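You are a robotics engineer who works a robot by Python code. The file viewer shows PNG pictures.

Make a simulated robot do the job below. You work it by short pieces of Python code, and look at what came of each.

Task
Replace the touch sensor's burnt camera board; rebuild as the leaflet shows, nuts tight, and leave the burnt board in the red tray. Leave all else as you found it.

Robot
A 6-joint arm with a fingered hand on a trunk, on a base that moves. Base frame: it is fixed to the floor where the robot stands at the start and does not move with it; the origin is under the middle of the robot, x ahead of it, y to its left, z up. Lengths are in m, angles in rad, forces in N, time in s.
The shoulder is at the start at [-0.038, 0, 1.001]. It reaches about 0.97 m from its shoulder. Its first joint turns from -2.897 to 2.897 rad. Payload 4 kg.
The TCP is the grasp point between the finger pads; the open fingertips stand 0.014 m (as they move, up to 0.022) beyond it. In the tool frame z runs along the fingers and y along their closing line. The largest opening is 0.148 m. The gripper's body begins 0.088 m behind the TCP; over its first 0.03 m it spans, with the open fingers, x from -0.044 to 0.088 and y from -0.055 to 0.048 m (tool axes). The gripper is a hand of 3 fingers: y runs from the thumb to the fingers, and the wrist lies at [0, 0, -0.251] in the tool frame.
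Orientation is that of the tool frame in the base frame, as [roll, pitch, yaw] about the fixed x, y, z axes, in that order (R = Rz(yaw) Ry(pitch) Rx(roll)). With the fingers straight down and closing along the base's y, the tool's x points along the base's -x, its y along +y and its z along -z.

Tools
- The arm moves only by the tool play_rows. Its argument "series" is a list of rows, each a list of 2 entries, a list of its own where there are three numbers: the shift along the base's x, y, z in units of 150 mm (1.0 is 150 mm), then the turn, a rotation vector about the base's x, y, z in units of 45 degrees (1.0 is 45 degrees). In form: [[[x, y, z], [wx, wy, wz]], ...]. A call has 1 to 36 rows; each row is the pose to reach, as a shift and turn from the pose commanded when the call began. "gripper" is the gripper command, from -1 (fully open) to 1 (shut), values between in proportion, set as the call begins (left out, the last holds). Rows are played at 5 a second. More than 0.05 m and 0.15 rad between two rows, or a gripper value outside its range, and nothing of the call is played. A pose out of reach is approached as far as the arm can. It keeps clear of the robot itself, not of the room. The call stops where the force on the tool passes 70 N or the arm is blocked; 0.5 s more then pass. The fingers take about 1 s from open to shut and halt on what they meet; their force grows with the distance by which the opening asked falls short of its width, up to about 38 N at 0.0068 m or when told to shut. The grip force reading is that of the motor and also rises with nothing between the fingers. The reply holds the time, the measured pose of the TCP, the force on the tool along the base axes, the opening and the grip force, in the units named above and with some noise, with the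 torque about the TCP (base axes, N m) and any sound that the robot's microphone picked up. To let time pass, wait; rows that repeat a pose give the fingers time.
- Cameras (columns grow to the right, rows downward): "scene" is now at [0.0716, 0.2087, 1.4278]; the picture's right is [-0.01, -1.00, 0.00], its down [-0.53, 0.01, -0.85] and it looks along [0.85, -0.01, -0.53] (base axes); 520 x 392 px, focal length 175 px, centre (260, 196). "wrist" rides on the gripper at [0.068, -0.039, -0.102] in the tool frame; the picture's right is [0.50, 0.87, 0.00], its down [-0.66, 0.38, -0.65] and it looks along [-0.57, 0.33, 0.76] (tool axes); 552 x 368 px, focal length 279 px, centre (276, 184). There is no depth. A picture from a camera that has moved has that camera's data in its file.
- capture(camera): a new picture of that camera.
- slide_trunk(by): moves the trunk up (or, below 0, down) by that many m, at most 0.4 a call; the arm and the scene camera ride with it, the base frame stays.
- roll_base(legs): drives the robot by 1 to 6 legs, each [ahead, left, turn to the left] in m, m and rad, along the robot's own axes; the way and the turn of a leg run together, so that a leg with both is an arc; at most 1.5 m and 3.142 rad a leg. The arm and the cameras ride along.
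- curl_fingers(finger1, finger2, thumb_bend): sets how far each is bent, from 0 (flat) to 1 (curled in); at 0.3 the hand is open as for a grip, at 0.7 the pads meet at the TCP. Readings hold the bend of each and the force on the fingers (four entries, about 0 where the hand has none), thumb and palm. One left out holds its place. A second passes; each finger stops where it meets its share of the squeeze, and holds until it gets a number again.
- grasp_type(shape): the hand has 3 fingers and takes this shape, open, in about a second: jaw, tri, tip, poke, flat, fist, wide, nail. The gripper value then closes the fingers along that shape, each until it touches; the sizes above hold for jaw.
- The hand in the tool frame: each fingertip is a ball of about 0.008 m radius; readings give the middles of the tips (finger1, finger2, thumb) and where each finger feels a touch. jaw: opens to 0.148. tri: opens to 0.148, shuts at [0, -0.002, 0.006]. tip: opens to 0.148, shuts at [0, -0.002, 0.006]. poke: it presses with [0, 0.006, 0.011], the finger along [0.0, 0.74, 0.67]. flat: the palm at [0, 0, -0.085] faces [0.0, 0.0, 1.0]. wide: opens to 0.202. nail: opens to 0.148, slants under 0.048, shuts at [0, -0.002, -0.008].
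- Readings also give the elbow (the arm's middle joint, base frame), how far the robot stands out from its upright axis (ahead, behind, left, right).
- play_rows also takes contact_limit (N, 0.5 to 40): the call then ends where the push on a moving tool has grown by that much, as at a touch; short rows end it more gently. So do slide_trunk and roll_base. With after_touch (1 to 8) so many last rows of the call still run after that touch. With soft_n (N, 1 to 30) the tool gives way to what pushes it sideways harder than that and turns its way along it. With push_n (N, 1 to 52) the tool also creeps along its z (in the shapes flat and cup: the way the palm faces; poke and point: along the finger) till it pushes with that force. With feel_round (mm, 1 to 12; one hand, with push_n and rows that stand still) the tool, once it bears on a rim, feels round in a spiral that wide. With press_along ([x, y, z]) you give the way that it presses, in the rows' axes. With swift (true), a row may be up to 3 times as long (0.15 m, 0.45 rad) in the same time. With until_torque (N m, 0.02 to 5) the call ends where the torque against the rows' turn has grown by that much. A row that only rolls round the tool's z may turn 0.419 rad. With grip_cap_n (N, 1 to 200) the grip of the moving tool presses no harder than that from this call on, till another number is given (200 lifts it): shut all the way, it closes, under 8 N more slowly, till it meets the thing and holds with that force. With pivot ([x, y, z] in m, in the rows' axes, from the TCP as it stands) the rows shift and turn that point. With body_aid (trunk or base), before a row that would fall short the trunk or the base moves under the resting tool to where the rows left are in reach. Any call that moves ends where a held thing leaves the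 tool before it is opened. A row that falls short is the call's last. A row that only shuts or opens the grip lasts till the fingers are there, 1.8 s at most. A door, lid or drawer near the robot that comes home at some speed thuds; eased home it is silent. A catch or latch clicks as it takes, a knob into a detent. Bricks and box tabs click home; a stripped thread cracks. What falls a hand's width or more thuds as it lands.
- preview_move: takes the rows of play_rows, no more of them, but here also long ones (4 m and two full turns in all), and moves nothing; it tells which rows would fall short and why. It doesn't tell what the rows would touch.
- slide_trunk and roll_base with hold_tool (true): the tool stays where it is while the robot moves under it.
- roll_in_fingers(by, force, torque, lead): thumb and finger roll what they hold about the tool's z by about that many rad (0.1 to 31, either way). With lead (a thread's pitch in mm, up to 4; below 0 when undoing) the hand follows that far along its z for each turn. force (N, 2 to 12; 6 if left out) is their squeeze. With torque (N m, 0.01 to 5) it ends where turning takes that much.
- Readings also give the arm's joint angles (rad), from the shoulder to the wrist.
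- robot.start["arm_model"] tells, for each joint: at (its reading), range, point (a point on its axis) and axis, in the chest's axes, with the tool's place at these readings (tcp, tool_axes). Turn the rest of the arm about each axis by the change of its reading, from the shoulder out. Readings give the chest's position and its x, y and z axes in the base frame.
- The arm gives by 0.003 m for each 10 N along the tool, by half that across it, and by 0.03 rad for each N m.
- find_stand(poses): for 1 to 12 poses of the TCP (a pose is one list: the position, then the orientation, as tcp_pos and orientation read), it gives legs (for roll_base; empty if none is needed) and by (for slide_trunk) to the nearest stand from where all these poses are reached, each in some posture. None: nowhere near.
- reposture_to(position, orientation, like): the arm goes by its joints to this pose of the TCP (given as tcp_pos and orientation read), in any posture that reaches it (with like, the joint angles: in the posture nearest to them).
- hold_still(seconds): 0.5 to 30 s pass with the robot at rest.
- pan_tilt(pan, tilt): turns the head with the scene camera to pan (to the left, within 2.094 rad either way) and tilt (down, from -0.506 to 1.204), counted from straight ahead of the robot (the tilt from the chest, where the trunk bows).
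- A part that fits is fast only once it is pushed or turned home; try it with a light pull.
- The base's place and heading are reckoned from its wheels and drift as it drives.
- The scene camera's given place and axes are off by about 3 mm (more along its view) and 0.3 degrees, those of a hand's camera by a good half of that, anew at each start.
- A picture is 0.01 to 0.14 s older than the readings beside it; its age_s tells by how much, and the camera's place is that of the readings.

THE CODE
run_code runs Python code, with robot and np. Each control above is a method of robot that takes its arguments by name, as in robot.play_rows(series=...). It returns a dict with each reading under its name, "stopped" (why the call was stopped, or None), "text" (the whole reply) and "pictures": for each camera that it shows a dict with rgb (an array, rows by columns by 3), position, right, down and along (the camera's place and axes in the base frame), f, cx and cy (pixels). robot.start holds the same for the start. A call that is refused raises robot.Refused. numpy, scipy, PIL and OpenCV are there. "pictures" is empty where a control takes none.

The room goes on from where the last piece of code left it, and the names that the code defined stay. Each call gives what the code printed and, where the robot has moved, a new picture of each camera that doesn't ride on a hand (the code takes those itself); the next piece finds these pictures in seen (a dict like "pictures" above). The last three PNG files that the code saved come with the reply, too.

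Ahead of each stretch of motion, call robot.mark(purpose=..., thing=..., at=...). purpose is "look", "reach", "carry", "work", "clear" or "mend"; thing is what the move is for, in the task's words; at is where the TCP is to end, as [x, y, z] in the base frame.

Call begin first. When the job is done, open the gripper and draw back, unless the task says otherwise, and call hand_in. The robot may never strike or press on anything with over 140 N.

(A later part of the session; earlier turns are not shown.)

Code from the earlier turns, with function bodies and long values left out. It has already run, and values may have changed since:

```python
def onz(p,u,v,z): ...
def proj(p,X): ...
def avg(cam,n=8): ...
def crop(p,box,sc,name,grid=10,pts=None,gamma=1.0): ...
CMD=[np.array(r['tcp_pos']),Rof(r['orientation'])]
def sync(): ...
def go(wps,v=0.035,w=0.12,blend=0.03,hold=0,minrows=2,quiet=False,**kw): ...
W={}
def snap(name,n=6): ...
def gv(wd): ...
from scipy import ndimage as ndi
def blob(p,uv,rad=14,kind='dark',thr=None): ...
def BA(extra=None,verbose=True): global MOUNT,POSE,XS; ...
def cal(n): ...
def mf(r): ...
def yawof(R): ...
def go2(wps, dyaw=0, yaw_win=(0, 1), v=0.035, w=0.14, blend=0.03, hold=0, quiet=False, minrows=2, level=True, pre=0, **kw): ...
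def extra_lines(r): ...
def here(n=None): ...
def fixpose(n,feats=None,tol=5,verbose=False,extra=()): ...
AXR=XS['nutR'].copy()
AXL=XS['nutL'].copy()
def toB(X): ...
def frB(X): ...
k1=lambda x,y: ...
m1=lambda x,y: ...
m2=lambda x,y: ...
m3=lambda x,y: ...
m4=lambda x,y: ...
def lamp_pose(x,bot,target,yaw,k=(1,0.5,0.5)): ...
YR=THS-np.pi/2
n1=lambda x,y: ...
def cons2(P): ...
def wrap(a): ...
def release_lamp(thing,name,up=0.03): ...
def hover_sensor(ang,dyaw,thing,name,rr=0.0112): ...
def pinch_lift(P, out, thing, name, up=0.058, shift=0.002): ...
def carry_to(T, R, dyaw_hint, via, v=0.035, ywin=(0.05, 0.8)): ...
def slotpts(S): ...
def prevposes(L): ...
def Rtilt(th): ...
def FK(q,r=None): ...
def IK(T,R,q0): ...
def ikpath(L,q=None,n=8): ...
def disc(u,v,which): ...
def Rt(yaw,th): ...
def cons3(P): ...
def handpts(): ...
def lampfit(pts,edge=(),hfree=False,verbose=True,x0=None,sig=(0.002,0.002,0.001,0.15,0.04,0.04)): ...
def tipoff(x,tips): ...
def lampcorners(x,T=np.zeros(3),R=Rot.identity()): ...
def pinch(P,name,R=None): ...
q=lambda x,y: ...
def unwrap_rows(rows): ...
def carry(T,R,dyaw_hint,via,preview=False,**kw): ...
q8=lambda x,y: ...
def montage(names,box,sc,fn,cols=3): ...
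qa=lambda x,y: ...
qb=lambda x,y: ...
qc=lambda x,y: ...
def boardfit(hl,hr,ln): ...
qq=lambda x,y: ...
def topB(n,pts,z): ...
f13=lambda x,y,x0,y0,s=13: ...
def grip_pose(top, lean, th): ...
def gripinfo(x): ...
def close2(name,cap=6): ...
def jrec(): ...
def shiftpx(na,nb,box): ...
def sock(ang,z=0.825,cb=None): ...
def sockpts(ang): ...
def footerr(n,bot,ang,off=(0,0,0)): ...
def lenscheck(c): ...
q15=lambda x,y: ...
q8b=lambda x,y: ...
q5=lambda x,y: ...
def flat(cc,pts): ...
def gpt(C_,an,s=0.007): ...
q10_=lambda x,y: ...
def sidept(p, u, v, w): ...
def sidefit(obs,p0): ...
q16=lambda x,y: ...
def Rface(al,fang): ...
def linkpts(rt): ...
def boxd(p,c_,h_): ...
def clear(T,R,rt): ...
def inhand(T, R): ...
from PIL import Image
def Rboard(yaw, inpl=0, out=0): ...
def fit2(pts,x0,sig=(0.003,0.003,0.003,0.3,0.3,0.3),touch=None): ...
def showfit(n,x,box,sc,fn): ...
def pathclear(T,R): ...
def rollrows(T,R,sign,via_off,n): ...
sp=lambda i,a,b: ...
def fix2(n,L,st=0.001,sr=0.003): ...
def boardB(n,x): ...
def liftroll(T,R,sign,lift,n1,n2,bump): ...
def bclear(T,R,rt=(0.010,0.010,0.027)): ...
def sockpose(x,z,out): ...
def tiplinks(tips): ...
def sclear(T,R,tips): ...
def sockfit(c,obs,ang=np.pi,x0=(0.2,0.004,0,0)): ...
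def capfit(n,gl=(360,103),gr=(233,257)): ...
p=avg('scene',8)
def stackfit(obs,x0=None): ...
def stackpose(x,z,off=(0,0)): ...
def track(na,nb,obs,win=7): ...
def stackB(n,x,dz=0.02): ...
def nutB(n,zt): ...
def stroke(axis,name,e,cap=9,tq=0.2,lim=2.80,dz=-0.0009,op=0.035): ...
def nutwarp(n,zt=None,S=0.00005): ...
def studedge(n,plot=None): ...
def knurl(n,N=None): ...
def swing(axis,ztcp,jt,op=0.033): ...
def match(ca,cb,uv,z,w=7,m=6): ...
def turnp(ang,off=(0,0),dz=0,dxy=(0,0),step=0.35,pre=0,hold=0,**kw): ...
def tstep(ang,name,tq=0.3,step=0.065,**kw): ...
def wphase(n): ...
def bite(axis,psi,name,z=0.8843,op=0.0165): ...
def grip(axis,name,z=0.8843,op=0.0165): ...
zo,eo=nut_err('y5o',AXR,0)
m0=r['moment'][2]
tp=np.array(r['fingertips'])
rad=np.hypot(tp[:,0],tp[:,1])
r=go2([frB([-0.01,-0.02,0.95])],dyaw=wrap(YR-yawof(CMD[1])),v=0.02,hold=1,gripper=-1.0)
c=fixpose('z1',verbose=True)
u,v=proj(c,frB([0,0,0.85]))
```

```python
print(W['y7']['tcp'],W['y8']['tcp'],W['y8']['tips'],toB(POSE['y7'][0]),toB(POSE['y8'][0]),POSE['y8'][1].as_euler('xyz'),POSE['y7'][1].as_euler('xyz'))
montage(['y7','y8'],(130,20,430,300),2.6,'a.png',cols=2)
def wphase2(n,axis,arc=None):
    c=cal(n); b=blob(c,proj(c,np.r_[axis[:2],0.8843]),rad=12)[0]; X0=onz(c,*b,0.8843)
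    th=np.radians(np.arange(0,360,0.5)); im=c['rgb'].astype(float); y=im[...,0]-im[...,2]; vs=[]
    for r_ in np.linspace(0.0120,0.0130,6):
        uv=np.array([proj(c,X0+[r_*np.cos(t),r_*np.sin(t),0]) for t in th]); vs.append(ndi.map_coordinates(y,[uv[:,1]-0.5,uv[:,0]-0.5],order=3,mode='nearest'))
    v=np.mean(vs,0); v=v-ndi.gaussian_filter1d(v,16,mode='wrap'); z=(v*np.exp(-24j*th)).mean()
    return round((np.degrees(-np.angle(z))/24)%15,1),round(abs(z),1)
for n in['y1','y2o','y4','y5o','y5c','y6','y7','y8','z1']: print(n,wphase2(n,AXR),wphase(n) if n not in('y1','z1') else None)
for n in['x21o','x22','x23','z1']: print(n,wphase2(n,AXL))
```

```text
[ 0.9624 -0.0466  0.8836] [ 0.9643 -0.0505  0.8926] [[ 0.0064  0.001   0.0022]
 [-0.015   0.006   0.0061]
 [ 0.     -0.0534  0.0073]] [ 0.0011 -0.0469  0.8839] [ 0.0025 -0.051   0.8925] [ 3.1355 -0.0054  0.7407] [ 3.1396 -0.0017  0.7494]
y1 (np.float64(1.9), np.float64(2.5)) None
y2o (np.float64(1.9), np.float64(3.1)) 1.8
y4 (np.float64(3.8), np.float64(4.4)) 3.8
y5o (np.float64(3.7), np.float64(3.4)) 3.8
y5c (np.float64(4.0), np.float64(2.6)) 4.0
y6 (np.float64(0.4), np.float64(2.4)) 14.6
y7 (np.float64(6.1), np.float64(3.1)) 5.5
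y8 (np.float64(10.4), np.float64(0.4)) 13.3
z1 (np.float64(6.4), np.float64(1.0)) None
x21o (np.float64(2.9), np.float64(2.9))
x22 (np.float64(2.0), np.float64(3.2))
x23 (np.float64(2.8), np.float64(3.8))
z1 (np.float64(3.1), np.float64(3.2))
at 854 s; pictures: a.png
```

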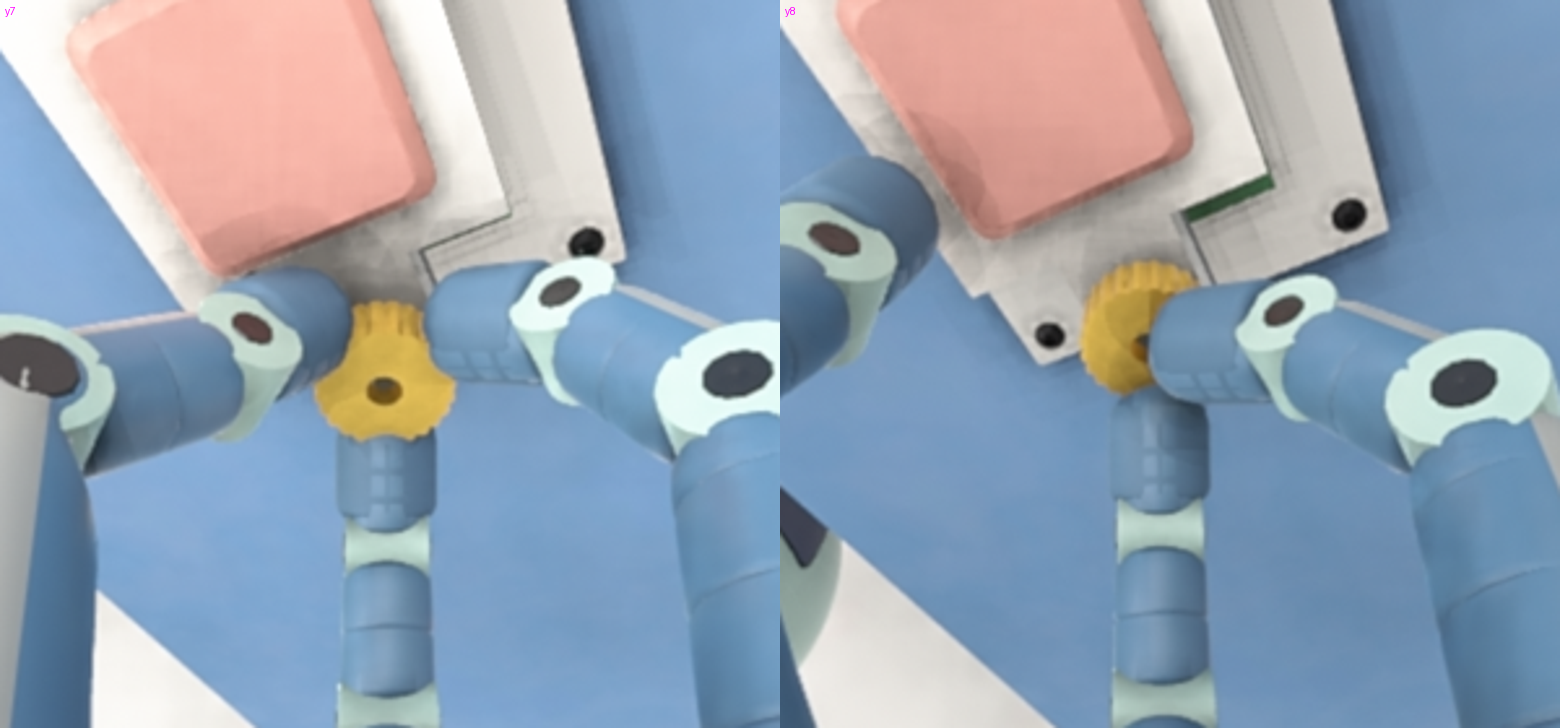

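```python
snap('z2',40); c=fixpose('z2',verbose=True)
def wphase3(n,axis):
    c=cal(n); b=blob(c,proj(c,np.r_[axis[:2],0.8843]),rad=10)[0]; X0=onz(c,*b,0.8843)
    th=np.radians(np.arange(0,360,0.5)); im=c['rgb'].astype(float); y=im.mean(2); out=[]
    for ch in(im[...,0]-im[...,2],im[...,0]):
        vs=[]
        for r_ in np.linspace(0.0121,0.0129,5):
            uv=np.array([proj(c,X0+[r_*np.cos(t),r_*np.sin(t),0]) for t in th]); vs.append(ndi.map_coordinates(ch,[uv[:,1]-0.5,uv[:,0]-0.5],order=3,mode='nearest'))
        v=np.mean(vs,0); v=v-ndi.gaussian_filter1d(v,16,mode='wrap'); d=X0-c['position']; a0=np.arctan2(d[1],d[0]); w=np.cos(th-a0)>0.2
        z=(v*w*np.exp(-24j*th)).sum()/w.sum(); out.append((round(float((np.degrees(-np.angle(z))/24)%15),1),round(float(abs(z)),1)))
    return out,(toB(X0)*1000).round(1)
for n in['y2o','y5o','y7','z2']: print(n,wphase3(n,AXR))
print('left',wphase3('x23',AXL),wphase3('z2',AXL))
ca,cb=cal('c1'),cal('z2')
for uv in[(111/3+170,450/3),(386/3+170,571/3),(577/3+170,336/3),(264/3+170,128/3)]: match(ca,cb,uv,0.869,w=5,m=4)
p=avg('scene',10); crop(p,(150,90,450,290),3.6,'a.png',grid=0)
```

```text
fix z2 ['sFR', 'sBR', 'red'] [-0.1042  0.2298  0.1543  0.1355 -0.0954 -0.2676] 0.7 [ 0.9446 -0.019   0.9425] [-3.1398  0.0058  1.6841]
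y2o ([(1.8, 5.4), (1.8, 7.2)], array([  0.1, -48.1, 884.3]))
y5o ([(3.7, 6.0), (3.9, 7.1)], array([  0.3, -48.2, 884.3]))
y7 ([(5.8, 5.4), (5.8, 6.1)], array([ -0. , -47.9, 884.3]))
z2 ([(6.5, 1.9), (6.6, 4.5)], array([ -0. , -47.9, 884.3]))
left ([(2.8, 6.0), (2.9, 9.6)], array([  0.1,  48. , 884.3])) ([(3.1, 6.2), (3.3, 0.9)], array([ -0.3,  47.9, 884.3]))
[-30.1 -31.2 869. ] moved [-0.97 -0.55  0.  ] 0.84
[ 32.5 -30.9 869. ] moved [-0.7  -0.61  0.  ] 0.96
[ 31.3  31.5 869. ] moved [-0.39 -1.33  0.  ] 0.98
Traceback (most recent call last):
  File "code315", line 15, in <module>
    for uv in[(111/3+170,450/3),(386/3+170,571/3),(577/3+170,336/3),(264/3+170,128/3)]: match(ca,cb,uv,0.869,w=5,m=4)
                                                                                        ~~~~~^^^^^^^^^^^^^^^^^^^^^^^^
  File "code287", line 7, in match
    res=cv2.matchTemplate(cv2.resize(B,None,fx=Z,fy=Z,interpolation=cv2.INTER_CUBIC),cv2.resize(A,None,fx=Z,fy=Z,interpolation=cv2.INTER_CUBIC),cv2.TM_CCOEFF_NORMED); _,mx,_,loc=cv2.minMaxLoc(res)
                          ~~~~~~~~~~^^^^^^^^^^^^^^^^^^^^^^^^^^^^^^^^^^^^^^^^^^^^^^^^
cv2.error: OpenCV(4.12.0) /io/opencv/modules/imgproc/src/resize.cpp:4208: error: (-215:Assertion failed) !ssize.empty() in function 'resize'
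at 854 s; pictures: none, as the robot has not moved
```

```python
sync()
Tf=frB([-0.06,-0.04,1.03])
robot.mark(purpose='clear',thing='touch sensor',at=list(Tf))
r=go([(Tf,None)],v=0.03,hold=1)
snap('z3',12); Image.fromarray(W['z3']['rgb']).resize((1104,736),Image.LANCZOS).save('w.png')
p=avg('scene',12); crop(p,(150,90,450,290),3.6,'a.png',grid=0)
c=fixpose('z3'); u,v=proj(c,frB([0.04,-0.36,0.81])); print(u,v)
crop(p,(325,160,395,215),12,'b.png',grid=0)
```

```text
t: 855.2 | tcp_pos: [0.8986, -0.0458, 1.0309] | orientation: [3.142, 0.006, 1.682] | contact_force: [-0.3, 0.3, -0.2] | moment: [0.02, -0.03, 0.03] | gripper_width: 0.1469 | gripper_force: 0.0 | bend: [0.3, 0.3, 0.31] | finger forces: [0.0, 0.0, 0.1, 0.0, 0.0, 0.0] | fingertips: [[0.0716, 0.0415, 0.0067], [-0.0703, 0.0412, 0.006], [-0.0002, -0.0822, 0.0054]] | stopped: None
238.56475922442138 235.76160534089894
at 855 s; pictures: scene, w.png, a.png, b.png
```

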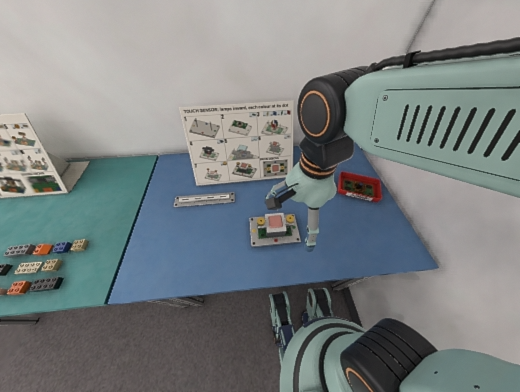

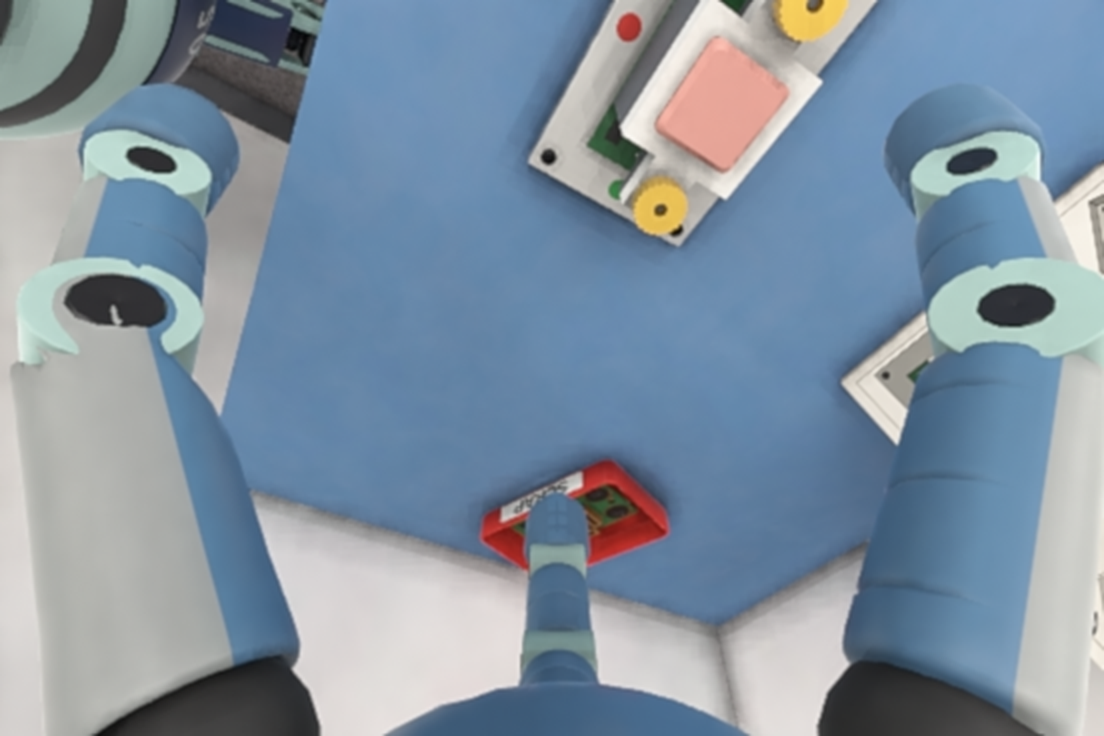

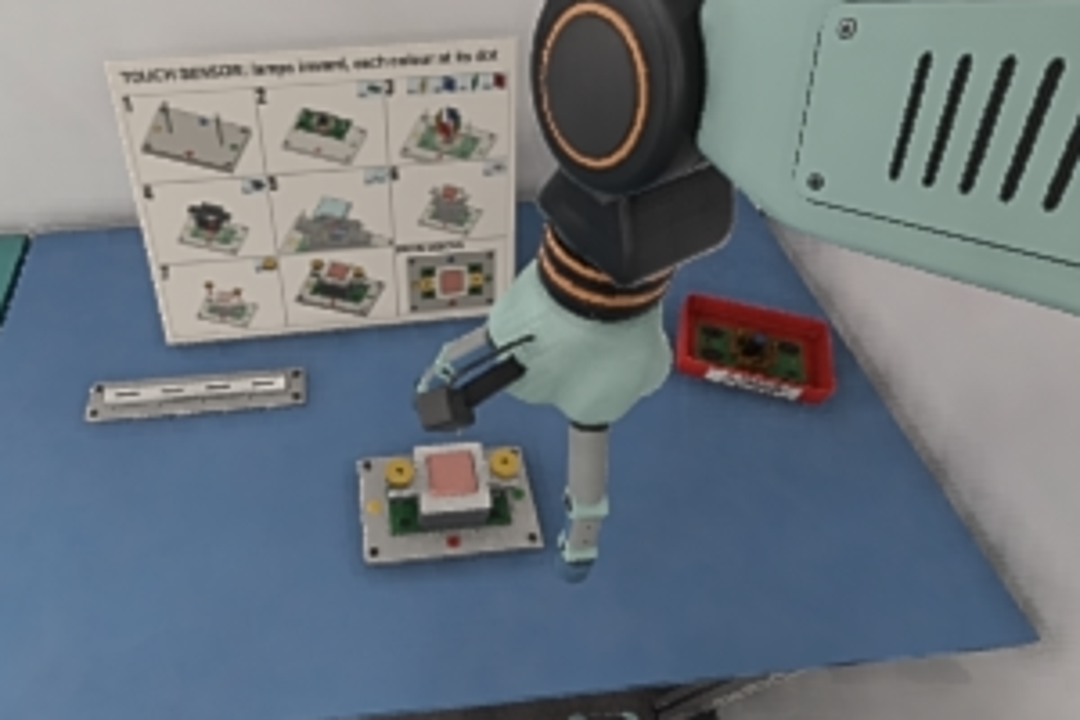

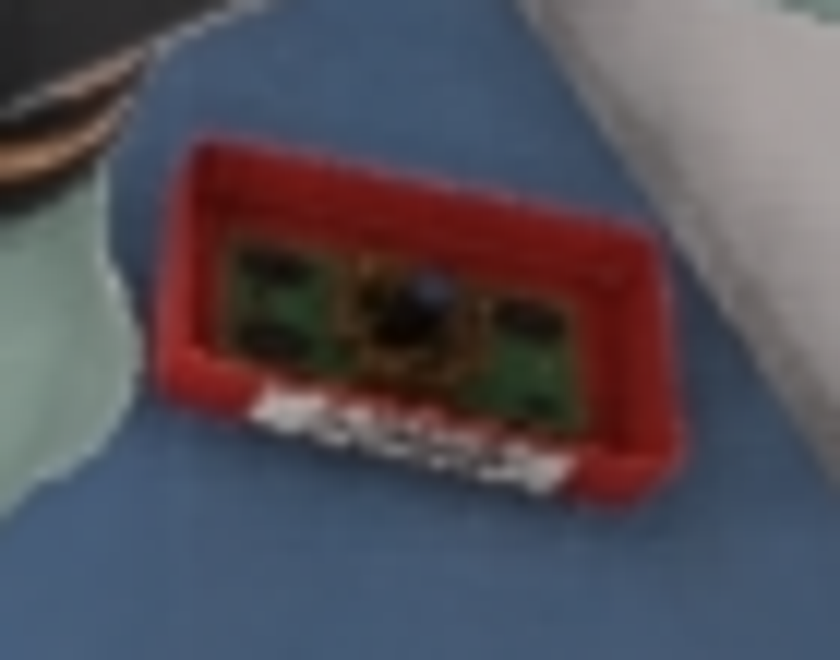

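Request:
hand_in()

```text
Handed in.
```

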